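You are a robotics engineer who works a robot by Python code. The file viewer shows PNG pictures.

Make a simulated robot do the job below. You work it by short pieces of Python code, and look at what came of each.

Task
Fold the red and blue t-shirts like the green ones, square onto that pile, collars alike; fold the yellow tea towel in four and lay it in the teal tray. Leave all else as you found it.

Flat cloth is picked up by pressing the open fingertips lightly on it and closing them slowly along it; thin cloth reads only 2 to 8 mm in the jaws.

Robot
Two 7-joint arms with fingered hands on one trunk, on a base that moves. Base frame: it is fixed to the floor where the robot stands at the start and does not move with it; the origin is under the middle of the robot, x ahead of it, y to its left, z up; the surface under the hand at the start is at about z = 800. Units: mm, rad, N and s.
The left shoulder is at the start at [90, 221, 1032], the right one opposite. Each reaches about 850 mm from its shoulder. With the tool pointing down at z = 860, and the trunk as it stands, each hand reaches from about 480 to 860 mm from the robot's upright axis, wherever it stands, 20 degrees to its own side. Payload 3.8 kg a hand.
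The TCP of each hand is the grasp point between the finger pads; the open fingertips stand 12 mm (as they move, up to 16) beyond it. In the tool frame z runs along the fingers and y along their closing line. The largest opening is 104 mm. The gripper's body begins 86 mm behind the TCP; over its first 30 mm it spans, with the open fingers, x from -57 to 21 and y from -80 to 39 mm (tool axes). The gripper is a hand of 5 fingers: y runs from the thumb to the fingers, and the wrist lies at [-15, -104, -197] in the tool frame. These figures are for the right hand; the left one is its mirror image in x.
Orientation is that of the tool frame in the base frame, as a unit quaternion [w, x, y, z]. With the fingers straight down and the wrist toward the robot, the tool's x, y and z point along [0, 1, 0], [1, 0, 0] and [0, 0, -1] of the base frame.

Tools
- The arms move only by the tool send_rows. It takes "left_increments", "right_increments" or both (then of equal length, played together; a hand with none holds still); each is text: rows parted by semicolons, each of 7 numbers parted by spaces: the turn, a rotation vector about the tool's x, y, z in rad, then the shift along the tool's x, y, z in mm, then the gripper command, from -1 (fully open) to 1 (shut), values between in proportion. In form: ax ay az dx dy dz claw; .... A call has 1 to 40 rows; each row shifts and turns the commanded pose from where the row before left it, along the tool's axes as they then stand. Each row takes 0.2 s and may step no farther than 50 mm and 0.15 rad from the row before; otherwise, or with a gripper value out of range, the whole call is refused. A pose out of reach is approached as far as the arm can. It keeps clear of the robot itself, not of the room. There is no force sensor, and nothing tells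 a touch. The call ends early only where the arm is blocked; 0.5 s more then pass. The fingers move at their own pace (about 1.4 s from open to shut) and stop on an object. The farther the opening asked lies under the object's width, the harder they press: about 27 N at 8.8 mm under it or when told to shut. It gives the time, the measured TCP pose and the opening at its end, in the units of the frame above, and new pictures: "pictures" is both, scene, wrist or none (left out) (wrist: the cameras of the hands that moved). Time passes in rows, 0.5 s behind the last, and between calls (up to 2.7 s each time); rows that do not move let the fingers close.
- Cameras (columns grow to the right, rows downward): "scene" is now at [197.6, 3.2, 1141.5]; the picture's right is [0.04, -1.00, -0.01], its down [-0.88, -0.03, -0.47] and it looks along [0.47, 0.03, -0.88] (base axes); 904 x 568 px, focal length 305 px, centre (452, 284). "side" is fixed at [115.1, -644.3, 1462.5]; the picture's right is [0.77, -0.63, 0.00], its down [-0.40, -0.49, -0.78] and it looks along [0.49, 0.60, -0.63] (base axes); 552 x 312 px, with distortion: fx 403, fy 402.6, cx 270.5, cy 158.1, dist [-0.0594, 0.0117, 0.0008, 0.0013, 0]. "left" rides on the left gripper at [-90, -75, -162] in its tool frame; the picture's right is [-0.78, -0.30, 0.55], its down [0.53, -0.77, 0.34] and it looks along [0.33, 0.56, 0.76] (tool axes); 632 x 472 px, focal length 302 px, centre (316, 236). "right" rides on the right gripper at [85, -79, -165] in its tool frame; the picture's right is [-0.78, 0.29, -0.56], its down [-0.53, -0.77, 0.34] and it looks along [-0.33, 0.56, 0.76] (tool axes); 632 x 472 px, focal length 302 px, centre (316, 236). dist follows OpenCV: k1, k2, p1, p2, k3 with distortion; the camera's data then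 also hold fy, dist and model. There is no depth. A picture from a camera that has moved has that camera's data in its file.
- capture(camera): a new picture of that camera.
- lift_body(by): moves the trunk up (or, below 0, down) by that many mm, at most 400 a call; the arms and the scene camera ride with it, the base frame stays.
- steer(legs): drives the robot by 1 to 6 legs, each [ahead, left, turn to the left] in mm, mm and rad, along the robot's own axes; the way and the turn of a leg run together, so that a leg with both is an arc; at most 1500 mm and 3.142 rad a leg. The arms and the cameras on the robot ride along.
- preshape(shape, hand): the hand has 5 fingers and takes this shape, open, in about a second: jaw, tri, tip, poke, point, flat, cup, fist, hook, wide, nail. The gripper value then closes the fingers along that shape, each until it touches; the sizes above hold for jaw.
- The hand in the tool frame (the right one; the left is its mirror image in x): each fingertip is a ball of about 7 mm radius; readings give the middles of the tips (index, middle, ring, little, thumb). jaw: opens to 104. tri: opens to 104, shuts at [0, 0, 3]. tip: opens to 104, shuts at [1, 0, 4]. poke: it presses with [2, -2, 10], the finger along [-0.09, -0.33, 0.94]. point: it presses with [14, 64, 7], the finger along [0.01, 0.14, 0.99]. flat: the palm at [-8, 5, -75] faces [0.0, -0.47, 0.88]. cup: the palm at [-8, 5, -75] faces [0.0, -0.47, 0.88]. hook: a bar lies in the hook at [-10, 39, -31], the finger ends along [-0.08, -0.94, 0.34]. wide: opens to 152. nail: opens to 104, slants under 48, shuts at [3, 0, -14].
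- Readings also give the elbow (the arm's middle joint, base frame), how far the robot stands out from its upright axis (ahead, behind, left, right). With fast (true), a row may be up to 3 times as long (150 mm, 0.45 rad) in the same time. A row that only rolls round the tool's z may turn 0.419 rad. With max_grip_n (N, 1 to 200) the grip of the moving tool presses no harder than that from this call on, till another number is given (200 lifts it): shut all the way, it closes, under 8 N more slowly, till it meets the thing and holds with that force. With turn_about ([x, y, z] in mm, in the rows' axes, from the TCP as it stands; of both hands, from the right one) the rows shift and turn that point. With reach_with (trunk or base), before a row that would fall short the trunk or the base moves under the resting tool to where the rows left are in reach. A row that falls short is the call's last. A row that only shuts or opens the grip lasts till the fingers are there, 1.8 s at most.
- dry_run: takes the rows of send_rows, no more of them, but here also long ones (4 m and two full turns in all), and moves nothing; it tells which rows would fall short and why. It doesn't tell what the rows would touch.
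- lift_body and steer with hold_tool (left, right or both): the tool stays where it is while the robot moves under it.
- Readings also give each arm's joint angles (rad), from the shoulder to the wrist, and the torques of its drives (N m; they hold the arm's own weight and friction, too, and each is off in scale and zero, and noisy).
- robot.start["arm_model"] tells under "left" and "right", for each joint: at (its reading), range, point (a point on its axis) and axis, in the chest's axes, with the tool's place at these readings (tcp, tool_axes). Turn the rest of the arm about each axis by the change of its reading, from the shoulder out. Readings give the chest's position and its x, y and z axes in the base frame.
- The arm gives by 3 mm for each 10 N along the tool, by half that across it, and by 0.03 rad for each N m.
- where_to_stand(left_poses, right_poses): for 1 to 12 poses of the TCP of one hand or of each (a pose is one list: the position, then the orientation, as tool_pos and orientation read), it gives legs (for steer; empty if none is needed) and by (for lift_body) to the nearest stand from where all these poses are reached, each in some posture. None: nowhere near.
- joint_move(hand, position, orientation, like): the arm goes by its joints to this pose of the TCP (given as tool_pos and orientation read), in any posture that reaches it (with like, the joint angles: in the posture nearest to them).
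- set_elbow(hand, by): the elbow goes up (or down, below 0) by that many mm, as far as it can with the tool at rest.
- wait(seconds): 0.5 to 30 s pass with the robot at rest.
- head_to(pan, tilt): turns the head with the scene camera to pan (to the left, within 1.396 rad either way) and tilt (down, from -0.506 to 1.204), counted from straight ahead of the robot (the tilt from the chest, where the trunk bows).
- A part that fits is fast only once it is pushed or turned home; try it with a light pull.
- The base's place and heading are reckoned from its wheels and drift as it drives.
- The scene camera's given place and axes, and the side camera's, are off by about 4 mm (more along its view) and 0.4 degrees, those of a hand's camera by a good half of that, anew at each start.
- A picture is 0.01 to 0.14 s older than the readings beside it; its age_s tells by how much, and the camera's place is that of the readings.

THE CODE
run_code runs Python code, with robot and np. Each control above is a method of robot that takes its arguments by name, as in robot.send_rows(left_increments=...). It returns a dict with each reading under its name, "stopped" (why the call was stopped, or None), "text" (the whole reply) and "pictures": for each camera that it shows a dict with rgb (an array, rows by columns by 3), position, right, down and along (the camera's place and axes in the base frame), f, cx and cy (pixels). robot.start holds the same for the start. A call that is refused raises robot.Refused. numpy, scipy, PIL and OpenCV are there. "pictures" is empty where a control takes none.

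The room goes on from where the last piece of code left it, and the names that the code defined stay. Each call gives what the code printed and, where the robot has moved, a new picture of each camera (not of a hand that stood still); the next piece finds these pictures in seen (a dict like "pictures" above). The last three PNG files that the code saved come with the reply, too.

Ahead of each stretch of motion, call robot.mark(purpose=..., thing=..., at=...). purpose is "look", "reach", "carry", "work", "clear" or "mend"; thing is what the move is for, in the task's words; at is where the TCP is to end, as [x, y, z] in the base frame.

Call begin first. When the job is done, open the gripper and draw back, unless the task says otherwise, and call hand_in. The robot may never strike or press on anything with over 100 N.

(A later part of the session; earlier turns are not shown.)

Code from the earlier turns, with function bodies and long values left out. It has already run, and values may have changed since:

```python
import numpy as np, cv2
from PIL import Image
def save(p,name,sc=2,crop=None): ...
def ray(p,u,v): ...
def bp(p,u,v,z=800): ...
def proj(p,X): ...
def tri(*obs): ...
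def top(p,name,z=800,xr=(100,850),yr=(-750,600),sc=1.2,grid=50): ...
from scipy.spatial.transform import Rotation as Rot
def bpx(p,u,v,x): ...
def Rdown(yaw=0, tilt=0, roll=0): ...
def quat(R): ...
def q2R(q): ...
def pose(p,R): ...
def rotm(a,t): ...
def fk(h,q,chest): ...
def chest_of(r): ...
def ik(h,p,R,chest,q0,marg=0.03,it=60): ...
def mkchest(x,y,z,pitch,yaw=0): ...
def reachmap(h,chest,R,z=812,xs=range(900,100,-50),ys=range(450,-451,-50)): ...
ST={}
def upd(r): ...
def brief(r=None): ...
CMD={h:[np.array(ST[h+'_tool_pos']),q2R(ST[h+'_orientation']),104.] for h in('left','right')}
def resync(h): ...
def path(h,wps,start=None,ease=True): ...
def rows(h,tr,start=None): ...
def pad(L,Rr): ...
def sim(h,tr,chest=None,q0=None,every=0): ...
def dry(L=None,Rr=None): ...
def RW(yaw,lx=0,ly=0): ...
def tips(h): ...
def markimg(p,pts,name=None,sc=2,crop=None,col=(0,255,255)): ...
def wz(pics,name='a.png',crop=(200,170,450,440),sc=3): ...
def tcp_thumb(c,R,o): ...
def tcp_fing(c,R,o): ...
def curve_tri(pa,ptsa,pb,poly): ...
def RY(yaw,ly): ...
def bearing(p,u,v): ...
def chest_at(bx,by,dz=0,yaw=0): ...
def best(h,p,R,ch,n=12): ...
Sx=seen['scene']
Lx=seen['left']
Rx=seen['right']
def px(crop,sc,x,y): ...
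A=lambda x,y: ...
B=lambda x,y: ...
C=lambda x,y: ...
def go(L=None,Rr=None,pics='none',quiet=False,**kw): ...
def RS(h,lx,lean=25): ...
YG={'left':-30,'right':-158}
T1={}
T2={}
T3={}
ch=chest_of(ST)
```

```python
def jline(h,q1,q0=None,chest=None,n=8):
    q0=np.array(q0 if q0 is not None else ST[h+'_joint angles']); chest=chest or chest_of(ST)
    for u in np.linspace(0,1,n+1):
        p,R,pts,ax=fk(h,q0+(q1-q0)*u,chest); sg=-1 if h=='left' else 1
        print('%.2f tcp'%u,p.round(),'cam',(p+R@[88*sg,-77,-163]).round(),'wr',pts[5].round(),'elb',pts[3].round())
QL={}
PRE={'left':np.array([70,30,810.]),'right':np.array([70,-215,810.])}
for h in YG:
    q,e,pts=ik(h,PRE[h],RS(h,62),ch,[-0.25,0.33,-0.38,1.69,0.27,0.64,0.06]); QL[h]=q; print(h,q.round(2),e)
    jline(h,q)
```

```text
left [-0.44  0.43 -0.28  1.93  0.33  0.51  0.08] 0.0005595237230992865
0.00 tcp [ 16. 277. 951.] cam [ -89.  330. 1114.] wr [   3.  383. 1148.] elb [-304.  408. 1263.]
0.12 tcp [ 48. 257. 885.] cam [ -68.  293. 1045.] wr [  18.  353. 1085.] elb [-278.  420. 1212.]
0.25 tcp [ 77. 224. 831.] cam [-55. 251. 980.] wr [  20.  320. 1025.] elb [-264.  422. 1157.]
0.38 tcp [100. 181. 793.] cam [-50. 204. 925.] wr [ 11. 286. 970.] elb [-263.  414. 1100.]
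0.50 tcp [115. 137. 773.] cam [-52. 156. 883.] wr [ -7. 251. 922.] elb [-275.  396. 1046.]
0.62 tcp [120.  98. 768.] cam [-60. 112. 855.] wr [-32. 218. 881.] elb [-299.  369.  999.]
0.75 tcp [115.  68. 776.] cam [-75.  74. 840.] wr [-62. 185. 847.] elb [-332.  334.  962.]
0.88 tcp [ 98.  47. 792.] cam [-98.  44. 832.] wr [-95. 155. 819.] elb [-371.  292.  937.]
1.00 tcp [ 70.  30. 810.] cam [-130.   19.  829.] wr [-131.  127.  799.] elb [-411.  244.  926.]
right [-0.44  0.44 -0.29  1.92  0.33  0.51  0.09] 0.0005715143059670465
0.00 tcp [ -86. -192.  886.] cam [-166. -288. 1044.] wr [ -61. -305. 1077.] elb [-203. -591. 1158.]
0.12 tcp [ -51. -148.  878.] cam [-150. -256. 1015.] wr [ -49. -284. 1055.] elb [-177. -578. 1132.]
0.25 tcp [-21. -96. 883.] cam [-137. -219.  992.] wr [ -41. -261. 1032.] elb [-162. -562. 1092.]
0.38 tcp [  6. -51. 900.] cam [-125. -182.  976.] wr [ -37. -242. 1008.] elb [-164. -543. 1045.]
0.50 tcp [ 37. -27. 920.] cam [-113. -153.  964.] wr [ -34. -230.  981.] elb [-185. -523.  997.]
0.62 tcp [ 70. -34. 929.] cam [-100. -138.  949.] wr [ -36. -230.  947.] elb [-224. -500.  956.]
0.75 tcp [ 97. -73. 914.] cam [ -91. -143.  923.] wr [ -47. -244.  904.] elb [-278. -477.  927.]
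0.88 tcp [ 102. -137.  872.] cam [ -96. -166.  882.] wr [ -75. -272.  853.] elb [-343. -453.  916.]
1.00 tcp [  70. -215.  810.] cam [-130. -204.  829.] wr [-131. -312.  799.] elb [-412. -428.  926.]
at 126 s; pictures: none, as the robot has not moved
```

```python
PRE={'left':np.array([25,25,800.]),'right':np.array([35,-210,800.])}
robot.mark(purpose='reach',thing='folded red t-shirt, open end',at=[35,-210,800])
for h in ('right','left'):
    R=RS(h,64); q,e,pts=ik(h,PRE[h],R,ch,[-0.25,0.33,-0.38,1.69,0.27,0.64,0.06])
    r=upd(robot.joint_move(hand=h,position=[float(a) for a in PRE[h]],orientation=[float(a) for a in quat(R)],like=[float(a) for a in q]))
    CMD[h][0]=PRE[h].copy(); CMD[h][1]=R
brief()
for h in YG:
    R=RS(h,68); y=YG[h]; sg=1 if h=='left' else -1
    pre=tcp_thumb((85,y+sg*15,738),R,98); ins=tcp_thumb((150,y,738),R,98)
    T1[h]=path(h,[(5,pre,R,98),(4,ins,R,98)])
    T2[h]=path(h,[(8,tcp_thumb((151,y,808),R,0),R,0)],start=T1[h][-1])
    T3[h]=path(h,[(7,(170,y,930),RS(h,40),0),(9,(215,y,1095),RS(h,5),0)],start=T2[h][-1])
dry(*[T1[h]+T2[h]+T3[h] for h in YG])
```

```text
t 133.5 stopped None base [-336.5, -87.4, -0.007] chest [-332.5, -91.0, 1172.8] [0.993, -0.0056, -0.1184]
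left [25.5, 24.9, 799.9] [0.494, 0.667, 0.505, 0.237] open 70.7 elb [-436.9, 244.0, 940.0] q [-0.557, 0.428, -0.297, 1.929, 0.297, 0.641, 0.04] tau [0.25, 3.09, 1.7, 5.44, -0.03, 1.33, 0.12]
right [35.6, -209.8, 799.9] [0.235, 0.505, 0.667, 0.495] open 85.5 elb [-431.0, -425.8, 934.9] q [-0.515, 0.435, -0.304, 1.911, 0.298, 0.623, 0.059] tau [-0.4, 2.73, 1.62, 5.3, -0.07, 0.85, 0.16]
left 33 max step [20.317  0.07 ]
right 33 max step [20.317  0.07 ]
every row is in reach
left fingertips at the last pose, as now bent (base frame): [[257.0, -37.0, 1098.0], [258.0, -22.0, 1090.0], [259.0, -6.0, 1086.0], [259.0, 13.0, 1093.0], [174.0, -31.0, 1089.0]]
right fingertips at the last pose, as now bent (base frame): [[264.0, -151.0, 1098.0], [264.0, -166.0, 1091.0], [265.0, -182.0, 1087.0], [265.0, -203.0, 1095.0], [166.0, -157.0, 1088.0]]
at 134 s; pictures: scene, right, left, side
```

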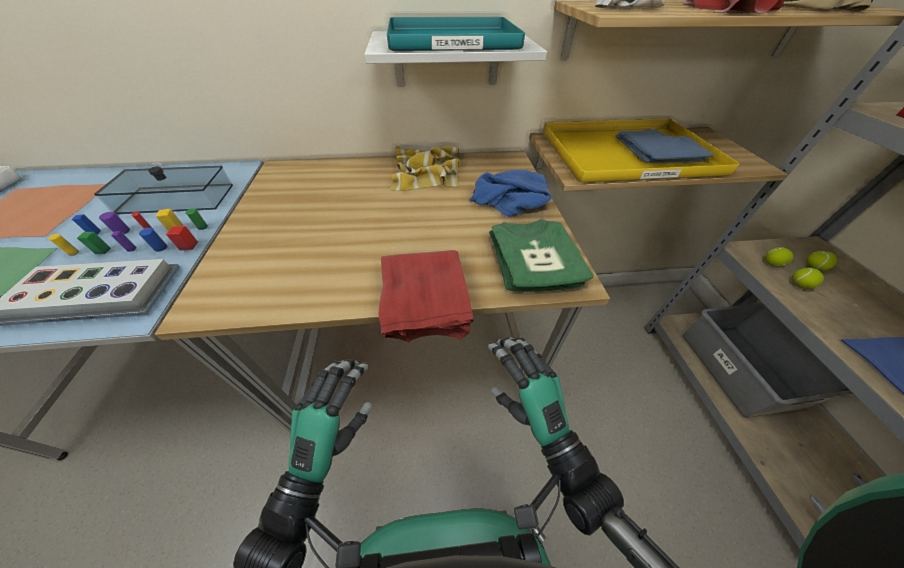

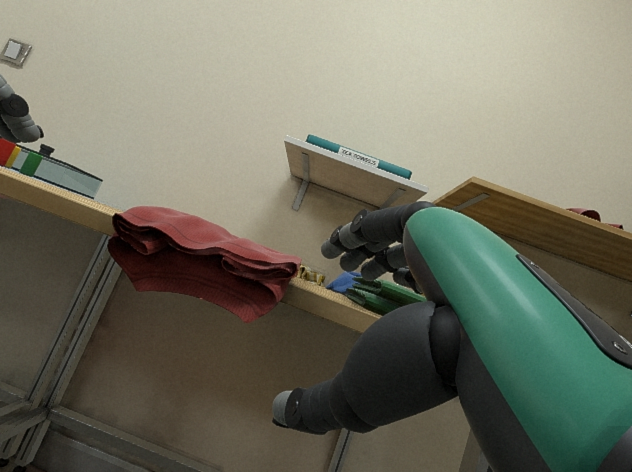

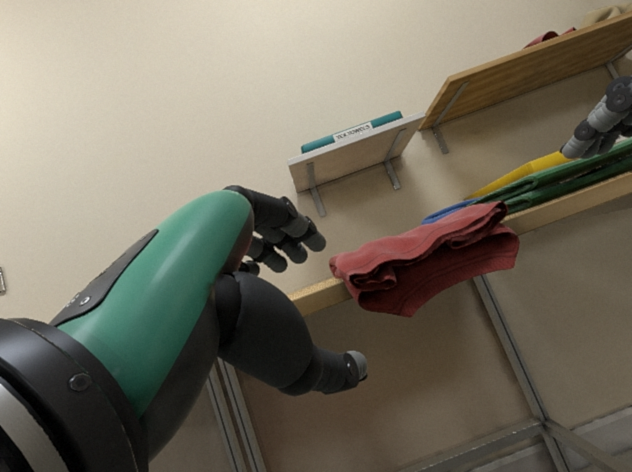

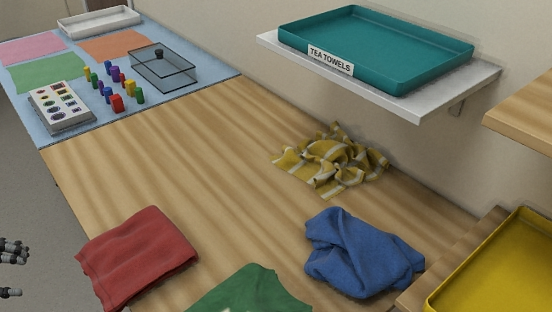

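```python
Sx=seen['scene'];Lx=seen['left'];Rx=seen['right']
markimg(Sx,list(tips('left'))+list(tips('right')),'a.png',5,crop=(290,290,570,450))
print('collar L',tri((Sx,408.5,342),(Lx,410.5,317),(Rx,137,291)))
print('collar R',tri((Sx,459,341),(Lx,514,268),(Rx,246,322)))
print('hemL',tri((Sx,381.3,332.6),(Lx,330,259),(Rx,114,214)))
print('hemR',tri((Sx,473,319.3),(Lx,503,201),(Rx,301,259)))
a=markimg(Lx,tips('left'),None,3,crop=(230,180,540,400)); b=markimg(Rx,tips('right'),None,3,crop=(100,200,410,440))
Image.fromarray(np.vstack([a,b])).save('b.png')
```

```text
collar L (array([139.1, -45.9, 747.8]), [array([-2.8, -0.9]), array([ 5.6, -2.8]), array([-1.6,  2.3])])
collar R (array([ 127. , -151.6,  758. ]), [array([-1.9, -1.7]), array([ 6.2, -3.1]), array([-2.9,  2.6])])
hemL (array([1.244e+02, 8.000e-01, 8.163e+02]), [array([-4.5, -1.9]), array([16. ,  5.6]), array([-3. , -9.4])])
hemR (array([ 133.2, -176.7,  823.6]), [array([-2.4, -2.2]), array([ 6.8, -7. ]), array([-4.5,  5.3])])
at 134 s; pictures: a.png, b.png
```

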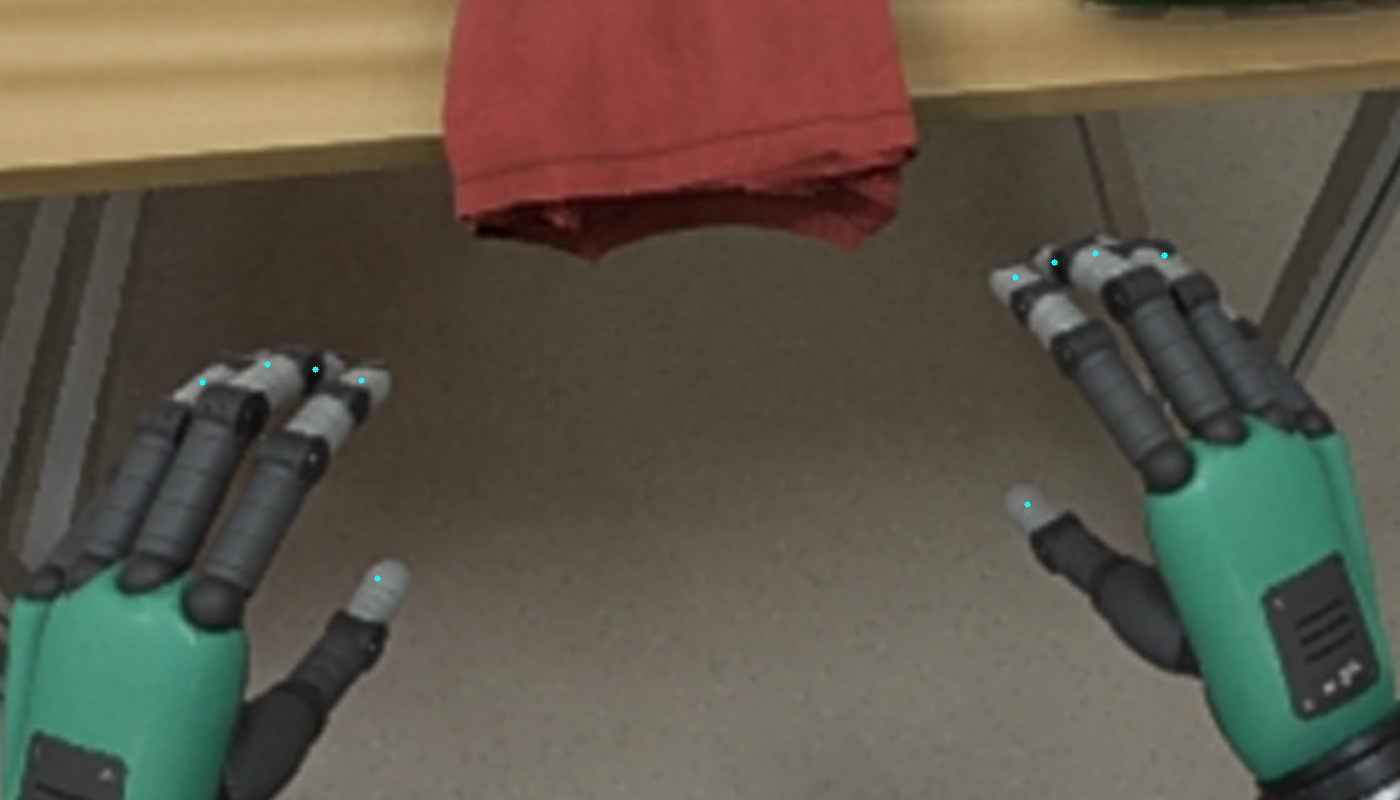

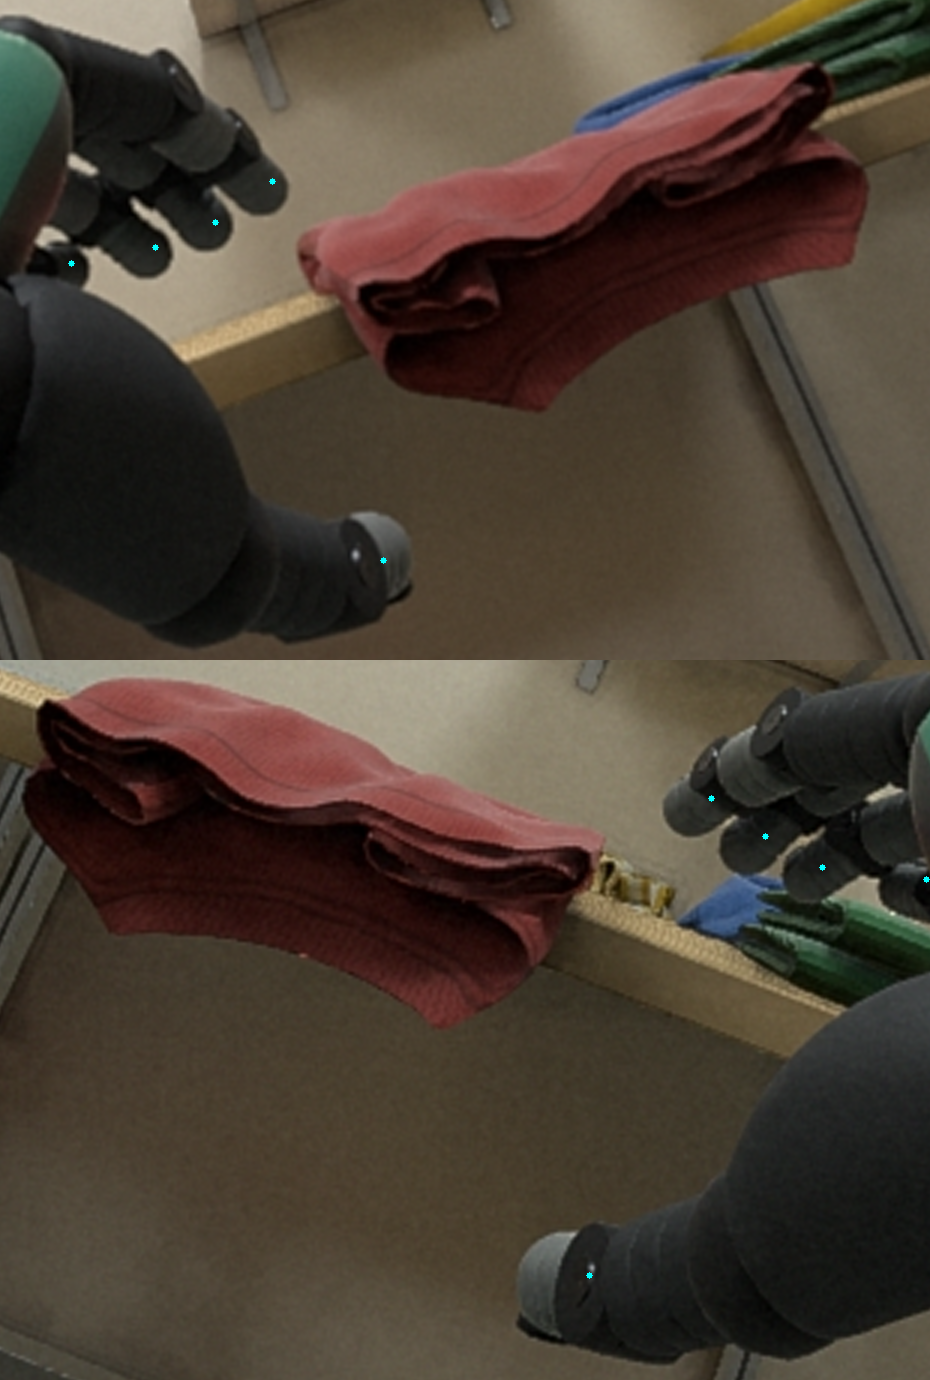

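```python
YG={'left':-27,'right':-158}
for h in YG:
    R=RS(h,68); y=YG[h]; sg=1 if h=='left' else -1
    pre=tcp_thumb((85,y+sg*12,738),R,98); ins=tcp_thumb((149,y,738),R,98)
    T1[h]=path(h,[(6,pre,R,98),(4,ins,R,98)])
robot.mark(purpose='reach',thing='folded red t-shirt, open end',at=[float(a) for a in T1['right'][-1][0]])
r=go(T1['left'],T1['right'],pics='both',max_grip_n=15); print(tips('left').round(),tips('right').round())
wz(r['pictures'],crop=(150,150,500,440),sc=2.5)
```

```text
NOTE ["left joints allow a turn about the tool's z of: [2.269, -0.524]", "right joints allow a turn about the tool's z of: [0.524, -2.269]"]
left at [167.9, -26.0, 791.5] err [ 0.  -0.1  0.2] rot [-0.004  0.001  0.001] open 95.5 tau [5.4, 0.68, 1.71, 5.74, 0.04, 1.22, 0.0]
right at [168.2, -159.1, 790.6] err [ 0.3  0.  -0.7] rot [-0.001  0.002 -0.002] open 94.7 tau [4.72, -0.39, 1.8, 5.58, -0.06, 0.77, 0.12]
[[189. -33. 841.]
 [196. -18. 840.]
 [200.  -0. 839.]
 [190.  21. 841.]
 [148. -27. 738.]] [[ 190. -151.  842.]
 [ 197. -167.  840.]
 [ 201. -184.  838.]
 [ 190. -206.  841.]
 [ 149. -158.  737.]]
at 136 s; pictures: scene, right, left, side, a.png
```

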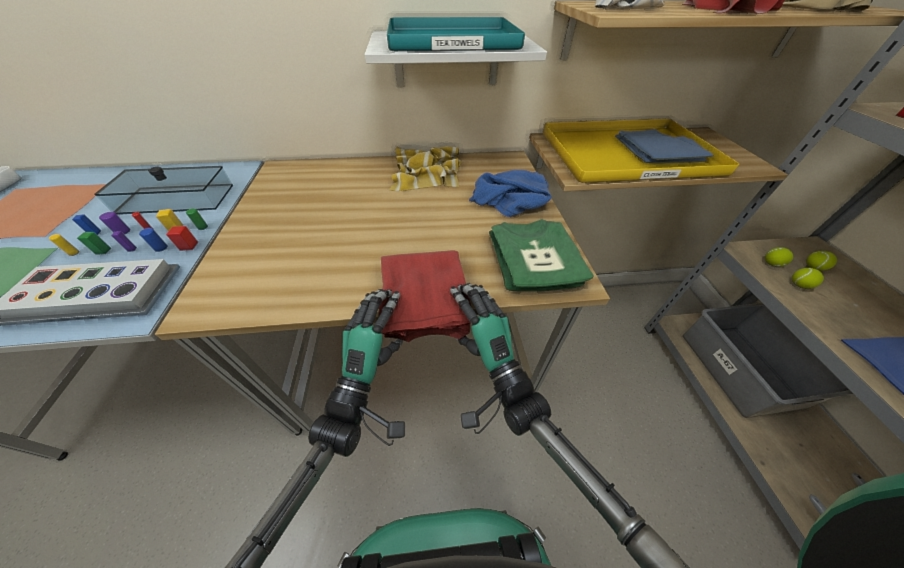

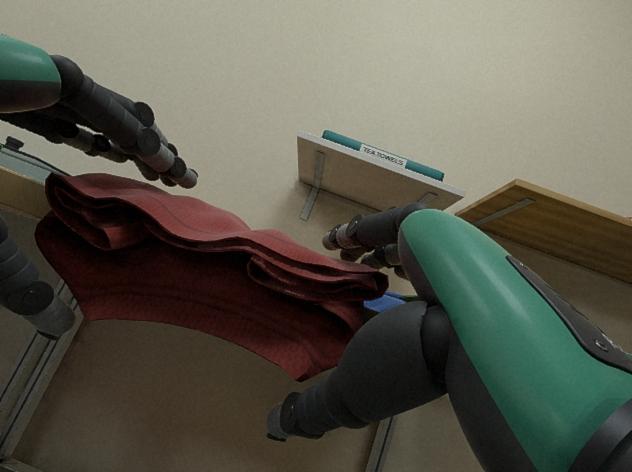

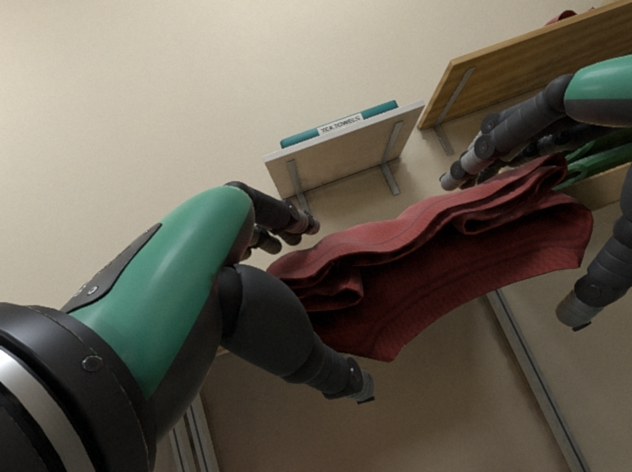

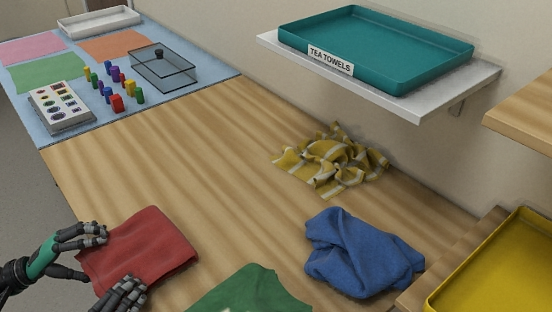

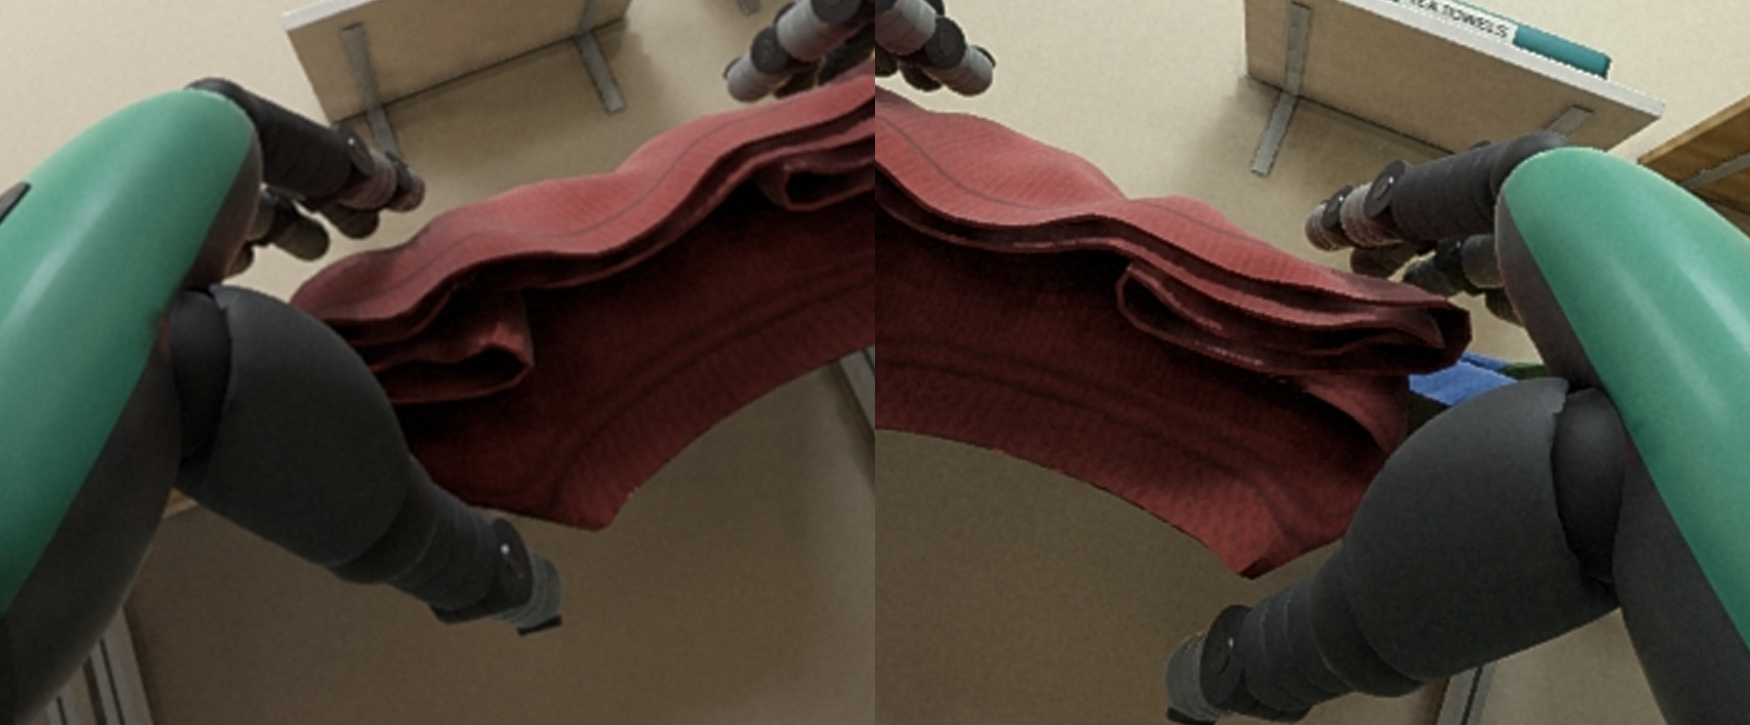

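```python
robot.mark(purpose='work',thing='folded red t-shirt, grip the shoulders',at=[155,-158,814])
for h in YG:
    R=RS(h,68); R2=RS(h,72); y=YG[h]
    T2[h]=path(h,[(6,tcp_thumb((150,y,800),R2,42),R2,42),(5,tcp_thumb((152,y,807),R2,0),R2,0),(2,None,None,0)])
r=go(T2['left'],T2['right'],pics='both',max_grip_n=15); print(tips('left').round(),tips('right').round()); print(ST['left_fingertips'],ST['right_fingertips'])
wz(r['pictures'],crop=(150,150,500,440),sc=2.5)
```

```text
NOTE ["left joints allow a turn about the tool's z of: [2.094, -0.524]", "right joints allow a turn about the tool's z of: [0.524, -2.094]"]
left at [152.0, -25.5, 815.4] err [0.  0.4 0.5] rot [-0.    -0.003  0.004] open 0.0 tau [3.77, 2.3, 1.72, 5.25, 0.05, 0.72, -0.03]
right at [152.2, -159.3, 816.5] err [ 0.2 -0.2  1.6] rot [-0.001 -0.001 -0.002] open 0.0 tau [2.91, 0.64, 1.06, 3.85, -0.11, 0.06, 0.14]
[[155. -33. 819.]
 [164. -17. 817.]
 [166.   0. 814.]
 [160.  19. 817.]
 [151. -27. 797.]] [[ 157. -152.  822.]
 [ 164. -167.  820.]
 [ 163. -185.  813.]
 [ 160. -203.  816.]
 [ 152. -158.  802.]]
[[-5.9, 4.0, 5.1], [12.6, 4.9, 6.2], [28.9, 3.1, 1.2], [43.2, 4.0, -11.6], [0.7, -17.3, 5.1]] [[5.9, 6.3, 5.7], [-10.9, 7.1, 5.7], [-28.2, 0.3, -0.4], [-43.0, 2.1, -11.9], [-0.7, -13.9, 4.5]]
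at 139 s; pictures: scene, right, left, side, a.png
```

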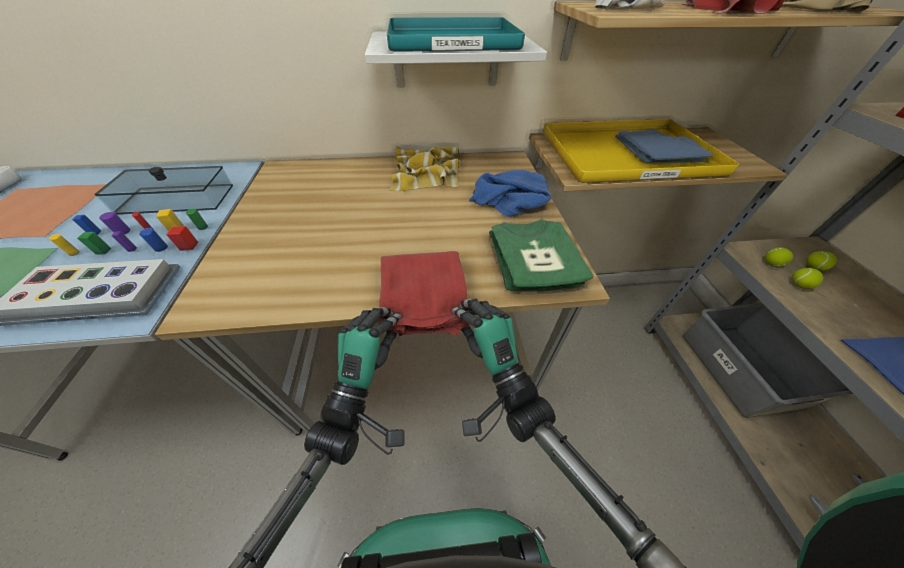

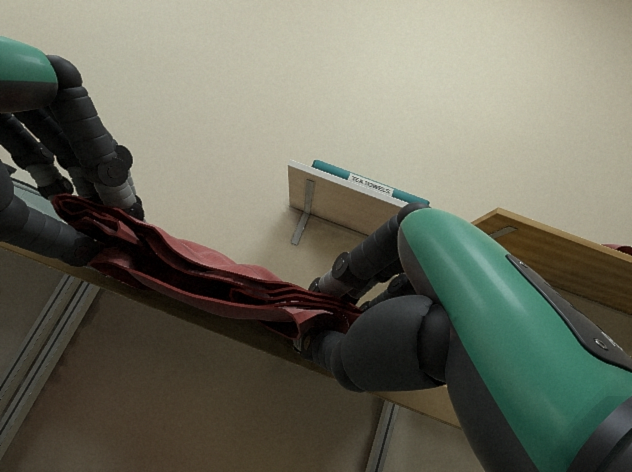

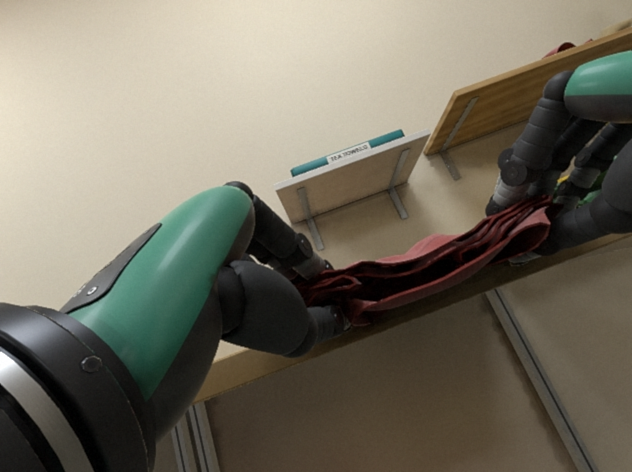

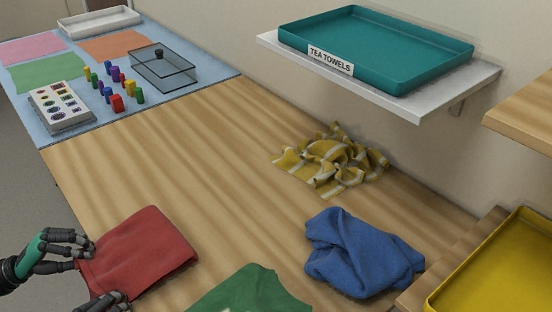

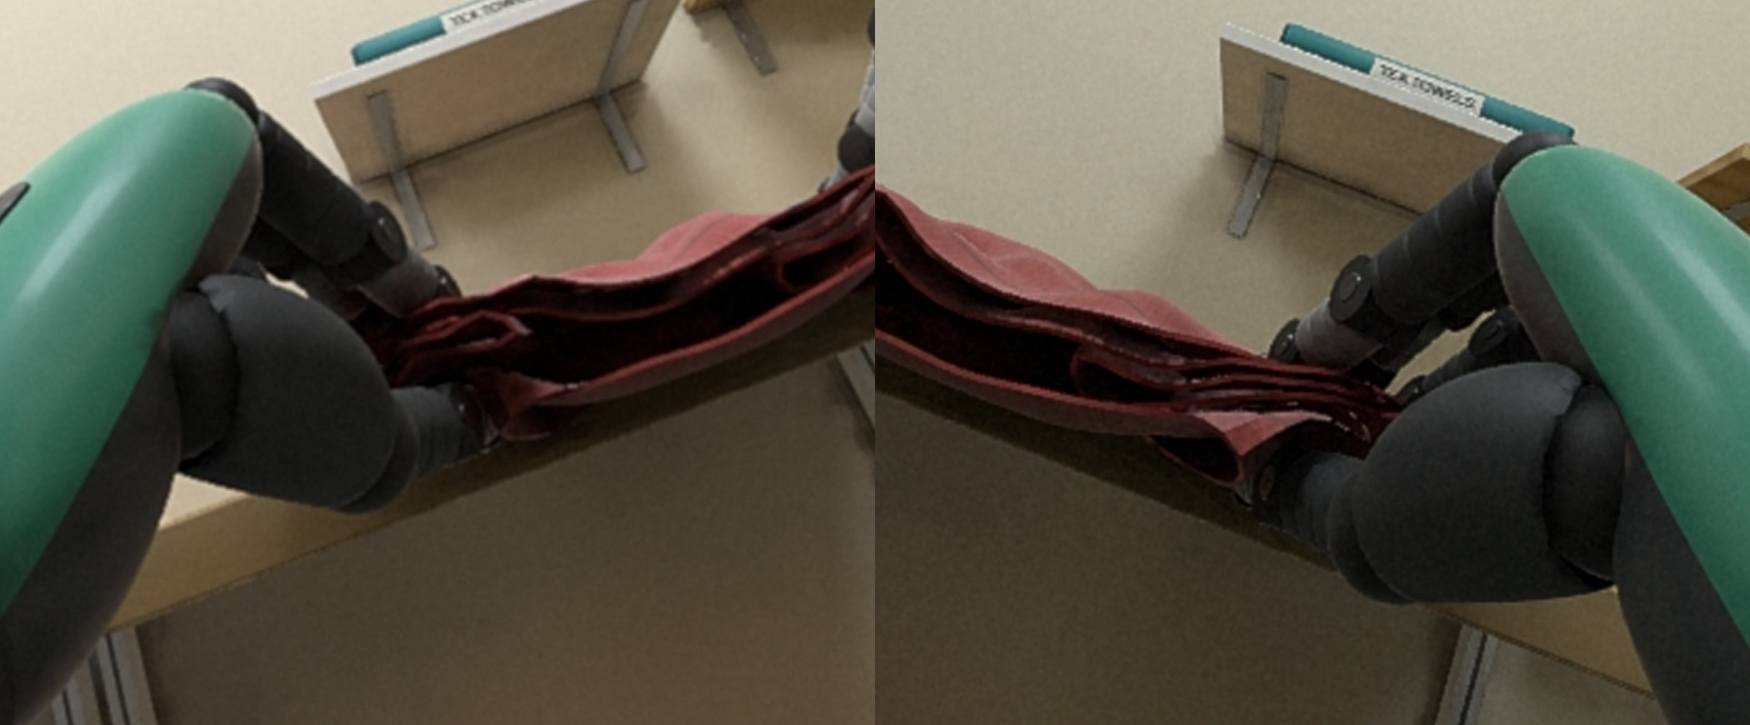

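```python
robot.mark(purpose='carry',thing='folded red t-shirt',at=[215,-158,1095])
for h in YG:
    T3[h]=path(h,[(5,(158,YG[h],890),RS(h,52),0)])
r=go(T3['left'],T3['right'],pics='both'); print(ST['left_fingertips'],ST['right_fingertips'])
wz(r['pictures'],crop=(150,150,500,440),sc=2.5)
```

```text
NOTE ["left joints allow a turn about the tool's z of: [5.236, -0.175]", "right joints allow a turn about the tool's z of: [0.175, -5.236]"]
left at [158.5, -27.6, 889.2] err [ 0.5 -0.6 -0.8] rot [ 0.001  0.003 -0.002] open 0.0 tau [4.25, -0.05, 1.01, 6.61, 0.03, 1.46, -0.04]
right at [158.1, -158.2, 889.2] err [ 0.1 -0.2 -0.8] rot [-0.005  0.    -0.003] open 0.0 tau [3.76, -0.86, 1.13, 5.68, -0.02, 0.95, 0.14]
[[-9.4, 4.5, 4.9], [11.2, 6.6, 6.0], [28.0, -1.4, 0.1], [41.8, 2.0, -12.3], [-0.3, -13.9, 5.0]] [[3.3, 5.5, 4.8], [-11.9, 6.0, 6.2], [-28.1, -0.4, -0.2], [-43.0, 2.1, -11.9], [-1.5, -11.6, 4.1]]
at 141 s; pictures: scene, right, left, side, a.png
```

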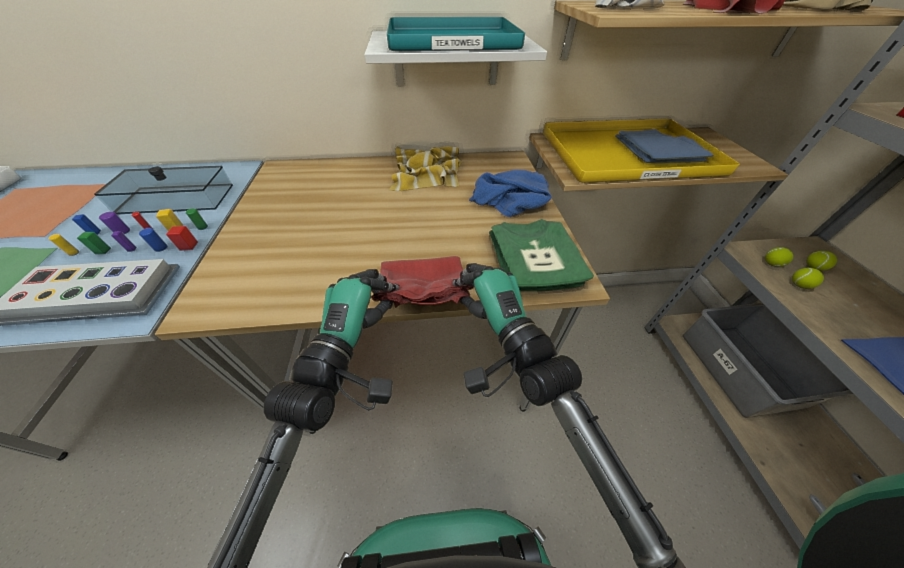

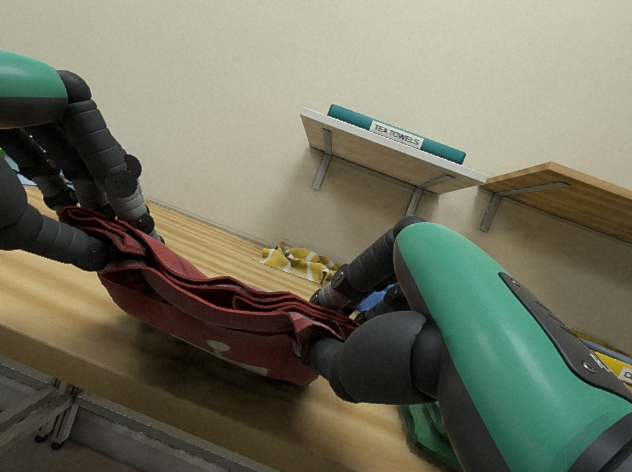

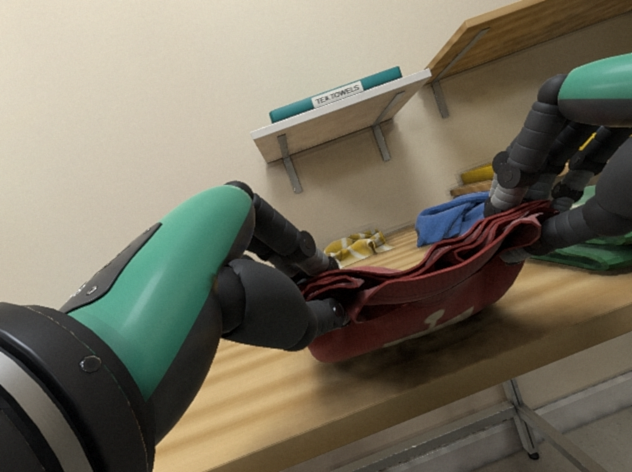

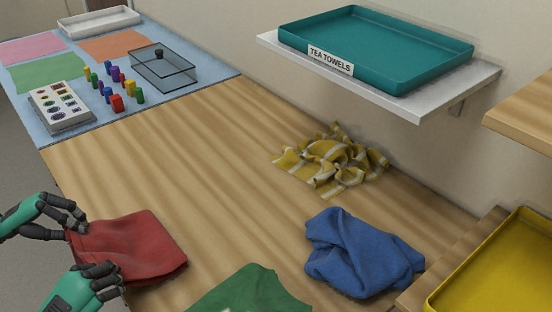

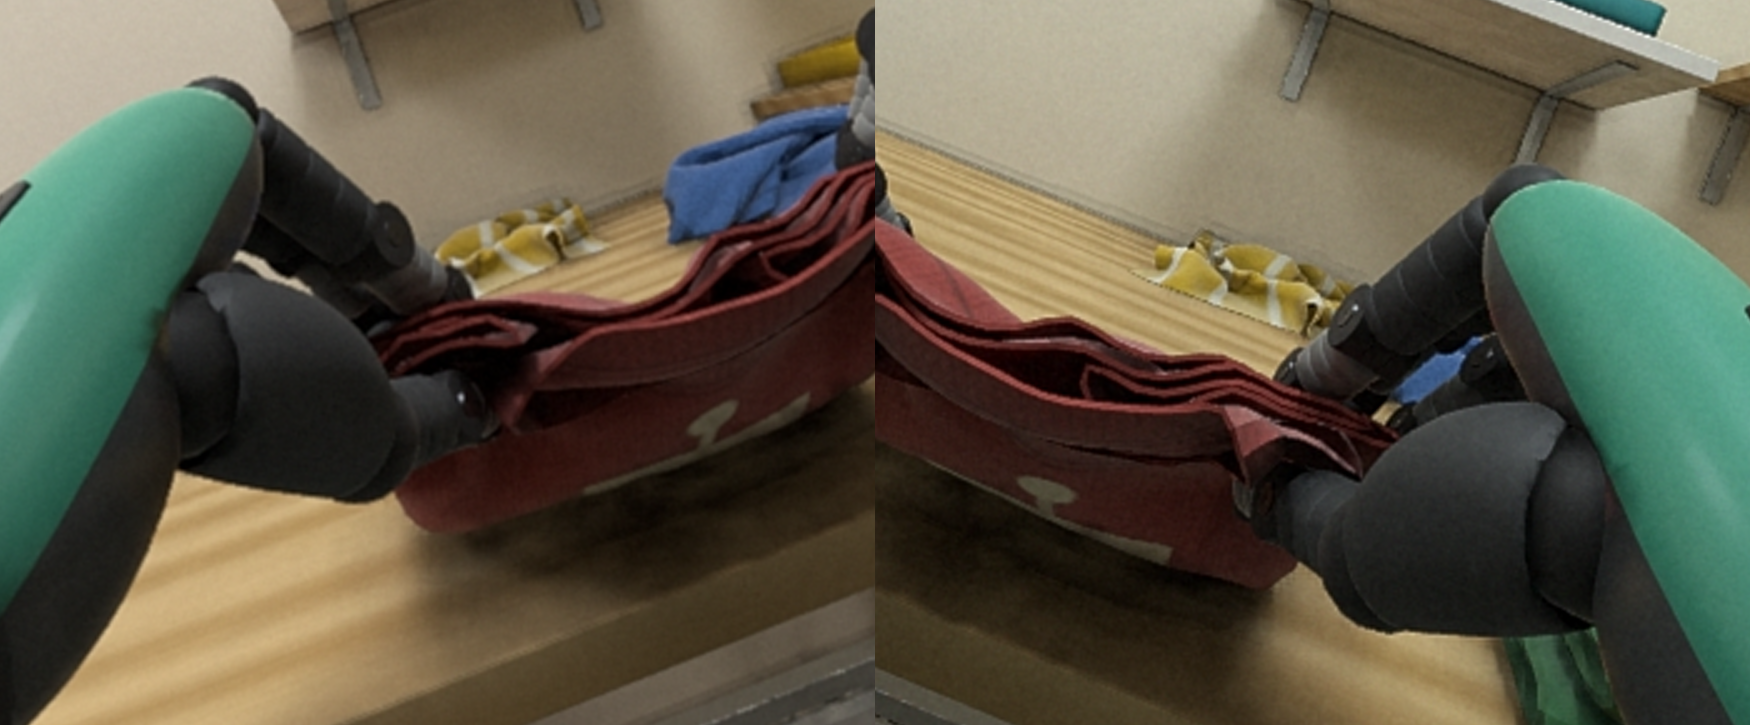

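```python
for h in YG:
    T3[h]=path(h,[(5,(172,YG[h],985),RS(h,25),0),(6,(190,YG[h]-20,1062),RS(h,0),0)])
    sim(h,T3[h])
dry(T3['left'],T3['right'])
r=go(T3['left'],T3['right'],pics='both'); print(ST['left_fingertips'],ST['right_fingertips']); brief()
```

```text
left sim bad [] min elbow z 876 q end [ 0.77 -0.26 -0.09  1.98  0.09 -1.92  0.39]
right sim bad [] min elbow z 876 q end [ 0.78 -0.17 -0.02  1.99  0.19 -1.95  0.36]
left 11 max step [21.542  0.094]
right 11 max step [21.542  0.094]
every row is in reach
left fingertips at the last pose, as now bent (base frame): [[194.0, -58.0, 1061.0], [196.0, -39.0, 1052.0], [189.0, -23.0, 1050.0], [192.0, -4.0, 1055.0], [176.0, -50.0, 1058.0]]
right fingertips at the last pose, as now bent (base frame): [[196.0, -173.0, 1058.0], [196.0, -186.0, 1053.0], [190.0, -203.0, 1050.0], [192.0, -222.0, 1054.0], [178.0, -177.0, 1058.0]]
NOTE ["left joints allow a turn about the tool's z of: [3.491, -2.269]", "right joints allow a turn about the tool's z of: [2.618, -3.491]"]
left at [191.0, -46.9, 1061.6] err [ 1.   0.1 -0.4] rot [0.003 0.    0.001] open 0.0 tau [13.27, 1.38, 3.93, 2.88, -0.22, 1.02, -0.02]
right at [190.6, -177.3, 1061.3] err [ 0.6  0.7 -0.7] rot [ 0.001 -0.002  0.001] open 0.0 tau [12.01, 0.58, 2.92, 3.42, -0.13, 0.69, 0.15]
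[[-3.4, 4.4, 3.6], [10.7, 5.6, 4.8], [27.2, -2.3, -0.8], [41.8, 2.0, -12.3], [1.1, -14.6, 4.7]] [[3.3, 5.5, 4.8], [-11.9, 6.0, 6.2], [-28.1, -0.4, -0.2], [-43.0, 2.1, -11.9], [-1.5, -11.6, 4.1]]
t 146.8 stopped None base [-336.5, -87.4, -0.007] chest [-332.6, -90.5, 1173.7] [0.993, -0.0056, -0.1178]
left [191.0, -46.9, 1061.6] [0.152, 0.69, 0.691, -0.152] open 0.0 elb [-74.1, 185.0, 980.9] q [0.88, 0.229, -0.374, 1.974, 0.562, -1.778, 0.827] tau [13.27, 1.38, 3.93, 2.88, -0.22, 1.02, -0.02]
right [190.6, -177.3, 1061.3] [-0.153, 0.69, 0.691, 0.154] open 0.0 elb [-85.9, -376.1, 972.0] q [0.833, 0.243, -0.257, 1.993, 0.593, -1.801, 0.723] tau [12.01, 0.58, 2.92, 3.42, -0.13, 0.69, 0.15]
at 147 s; pictures: scene, right, left, side
```

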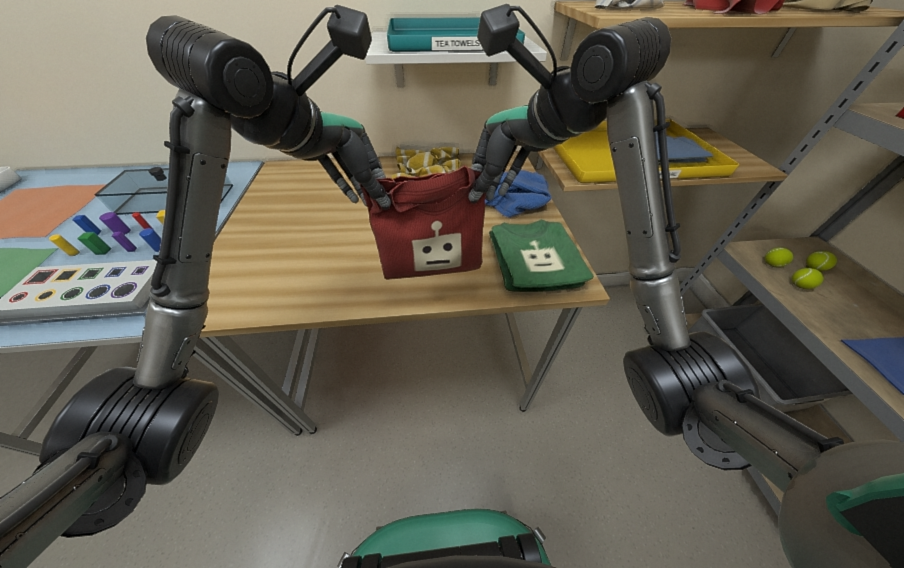

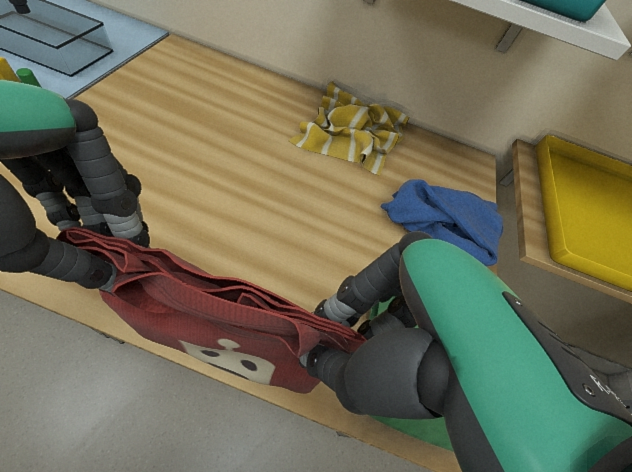

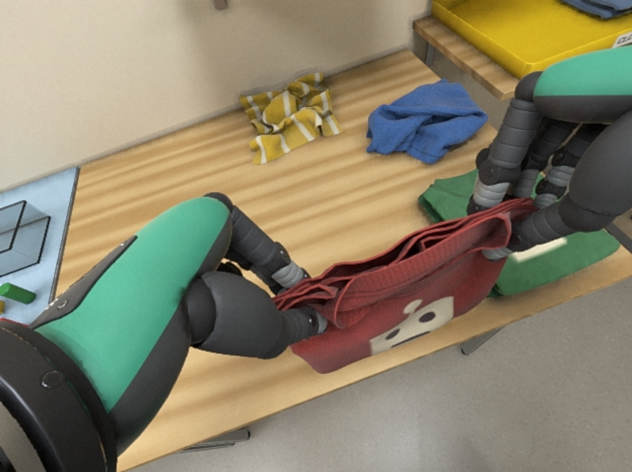

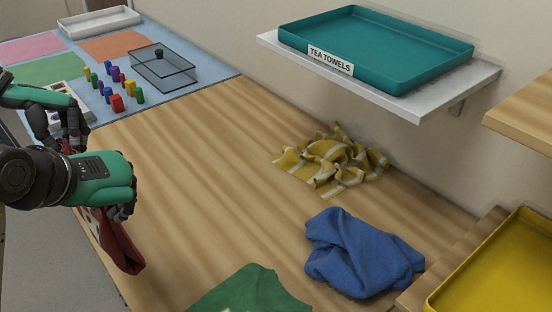

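```python
Sx=seen['scene'];Lx=seen['left'];Rx=seen['right'];Dx=seen['side']
print('botL',tri((Sx,385.5,278),(Lx,322,373)))
print('botR',tri((Sx,481,268),(Rx,307,392),(Dx,136,274)))
for n,(u,v) in dict(nl=(509,287),nr=(593,277),fl=(493,226),fr=(562,222),nlb=(505,288),flb=(489,233)).items(): print(n,bp(Sx,u,v,843).round(),bp(Sx,u,v,815).round())
top(Sx,'a.png',z=843,xr=(120,480),yr=(-520,-200),sc=2.5,grid=20)
def lay(h,yc,start,lxe=-35):
    y=yc+(65.5 if h=='left' else -65.5)
    return path(h,[(5,(215,y,1045),RS(h,-8),0),(5,(285,y,975),RS(h,-20),0),(5,(362,y,882),RS(h,lxe),0)],start=start)
for bx,by,dz in[(-200,-250,0),(-150,-280,0),(-200,-300,60),(-160,-300,80),(-230,-330,0)]:
    ch2=chest_at(bx,by,dz); print('--',bx,by,dz)
    for h in YG:
        st=[CMD[h][0]+[bx+336.5,by+87.4,dz],CMD[h][1],0]
        sim(h,lay(h,-355,st),chest=ch2)
```

```text
botL (array([175.5, -25.1, 904.2]), [array([-0.5,  0.1]), array([ 0.8, -0.4])])
botR (array([ 185.1, -198.5,  899.9]), [array([-0.5,  1.4]), array([ 5. , -7.1]), array([-3.9,  1.1])])
nl [ 186. -261.  843.] [ 210. -271.  815.]
nr [ 197. -441.  843.] [ 221. -462.  815.]
fl [ 384. -268.  843.] [ 420. -278.  815.]
fr [ 385. -442.  843.] [ 421. -463.  815.]
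nlb [ 184. -253.  843.] [ 208. -262.  815.]
flb [ 358. -253.  843.] [ 393. -262.  815.]
-- -200 -250 0
left sim bad [] min elbow z 964 q end [ 1.03  0.   -0.57  1.09  0.72 -1.63  0.83]
right sim bad [] min elbow z 951 q end [ 0.91  0.35 -0.33  1.24  0.85 -1.77  0.54]
-- -150 -280 0
left sim bad [] min elbow z 961 q end [ 0.92  0.23 -0.68  1.44  0.89 -1.66  0.98]
right sim bad [(3, np.float64(0.017)), (4, np.float64(0.026))] min elbow z 952 q end [ 0.77  0.43 -0.38  1.53  0.92 -1.78  0.72]
-- -200 -300 60
left sim bad [] min elbow z 988 q end [ 0.91  0.03 -0.47  0.97  0.66 -1.54  0.65]
right sim bad [] min elbow z 978 q end [ 0.84  0.18 -0.3   1.06  0.67 -1.63  0.48]
-- -160 -300 80
left sim bad [] min elbow z 995 q end [ 0.74  0.08 -0.49  1.18  0.65 -1.56  0.71]
right sim bad [] min elbow z 986 q end [ 0.67  0.22 -0.29  1.25  0.67 -1.65  0.52]
-- -230 -330 0
left sim bad [] min elbow z 959 q end [ 1.06  0.08 -0.43  1.    0.7  -1.66  0.64]
right sim bad [] min elbow z 955 q end [ 1.03  0.16 -0.39  1.04  0.74 -1.69  0.58]
at 147 s; pictures: a.png
```

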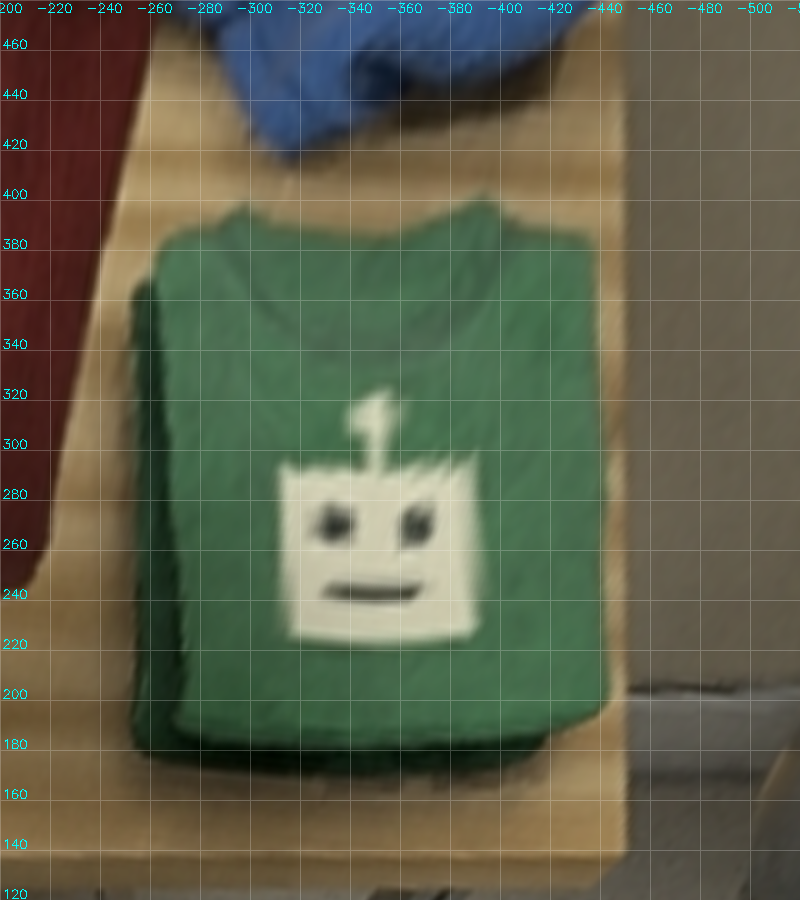

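```python
robot.mark(purpose='carry',thing='folded red t-shirt',at=[295,-417,1062])
r=robot.steer(legs=[[105,-238,0]]); brief(r)
for h in CMD: resync(h)
Sx=r['pictures']['scene']
top(Sx,'a.png',z=843,xr=(120,480),yr=(-520,-200),sc=2.5,grid=20)
```

```text
t 149.6 stopped None base [-233.4, -328.1, -0.007] chest [-230.4, -326.3, 1173.7] [0.9931, -0.0059, -0.1175]
left [293.1, -282.9, 1061.7] [0.154, 0.69, 0.69, -0.154] open 0.0 elb [28.1, -52.2, 979.8] q [0.876, 0.227, -0.37, 1.976, 0.564, -1.777, 0.827] tau [13.59, 0.94, 4.04, 2.77, -0.09, 1.07, -0.05]
right [292.9, -413.0, 1061.7] [-0.152, 0.689, 0.691, 0.154] open 0.0 elb [15.9, -612.0, 972.0] q [0.831, 0.243, -0.257, 1.995, 0.592, -1.799, 0.721] tau [12.44, 0.58, 3.01, 3.23, -0.13, 0.61, 0.16]
at 150 s; pictures: scene, right, left, side, a.png
```

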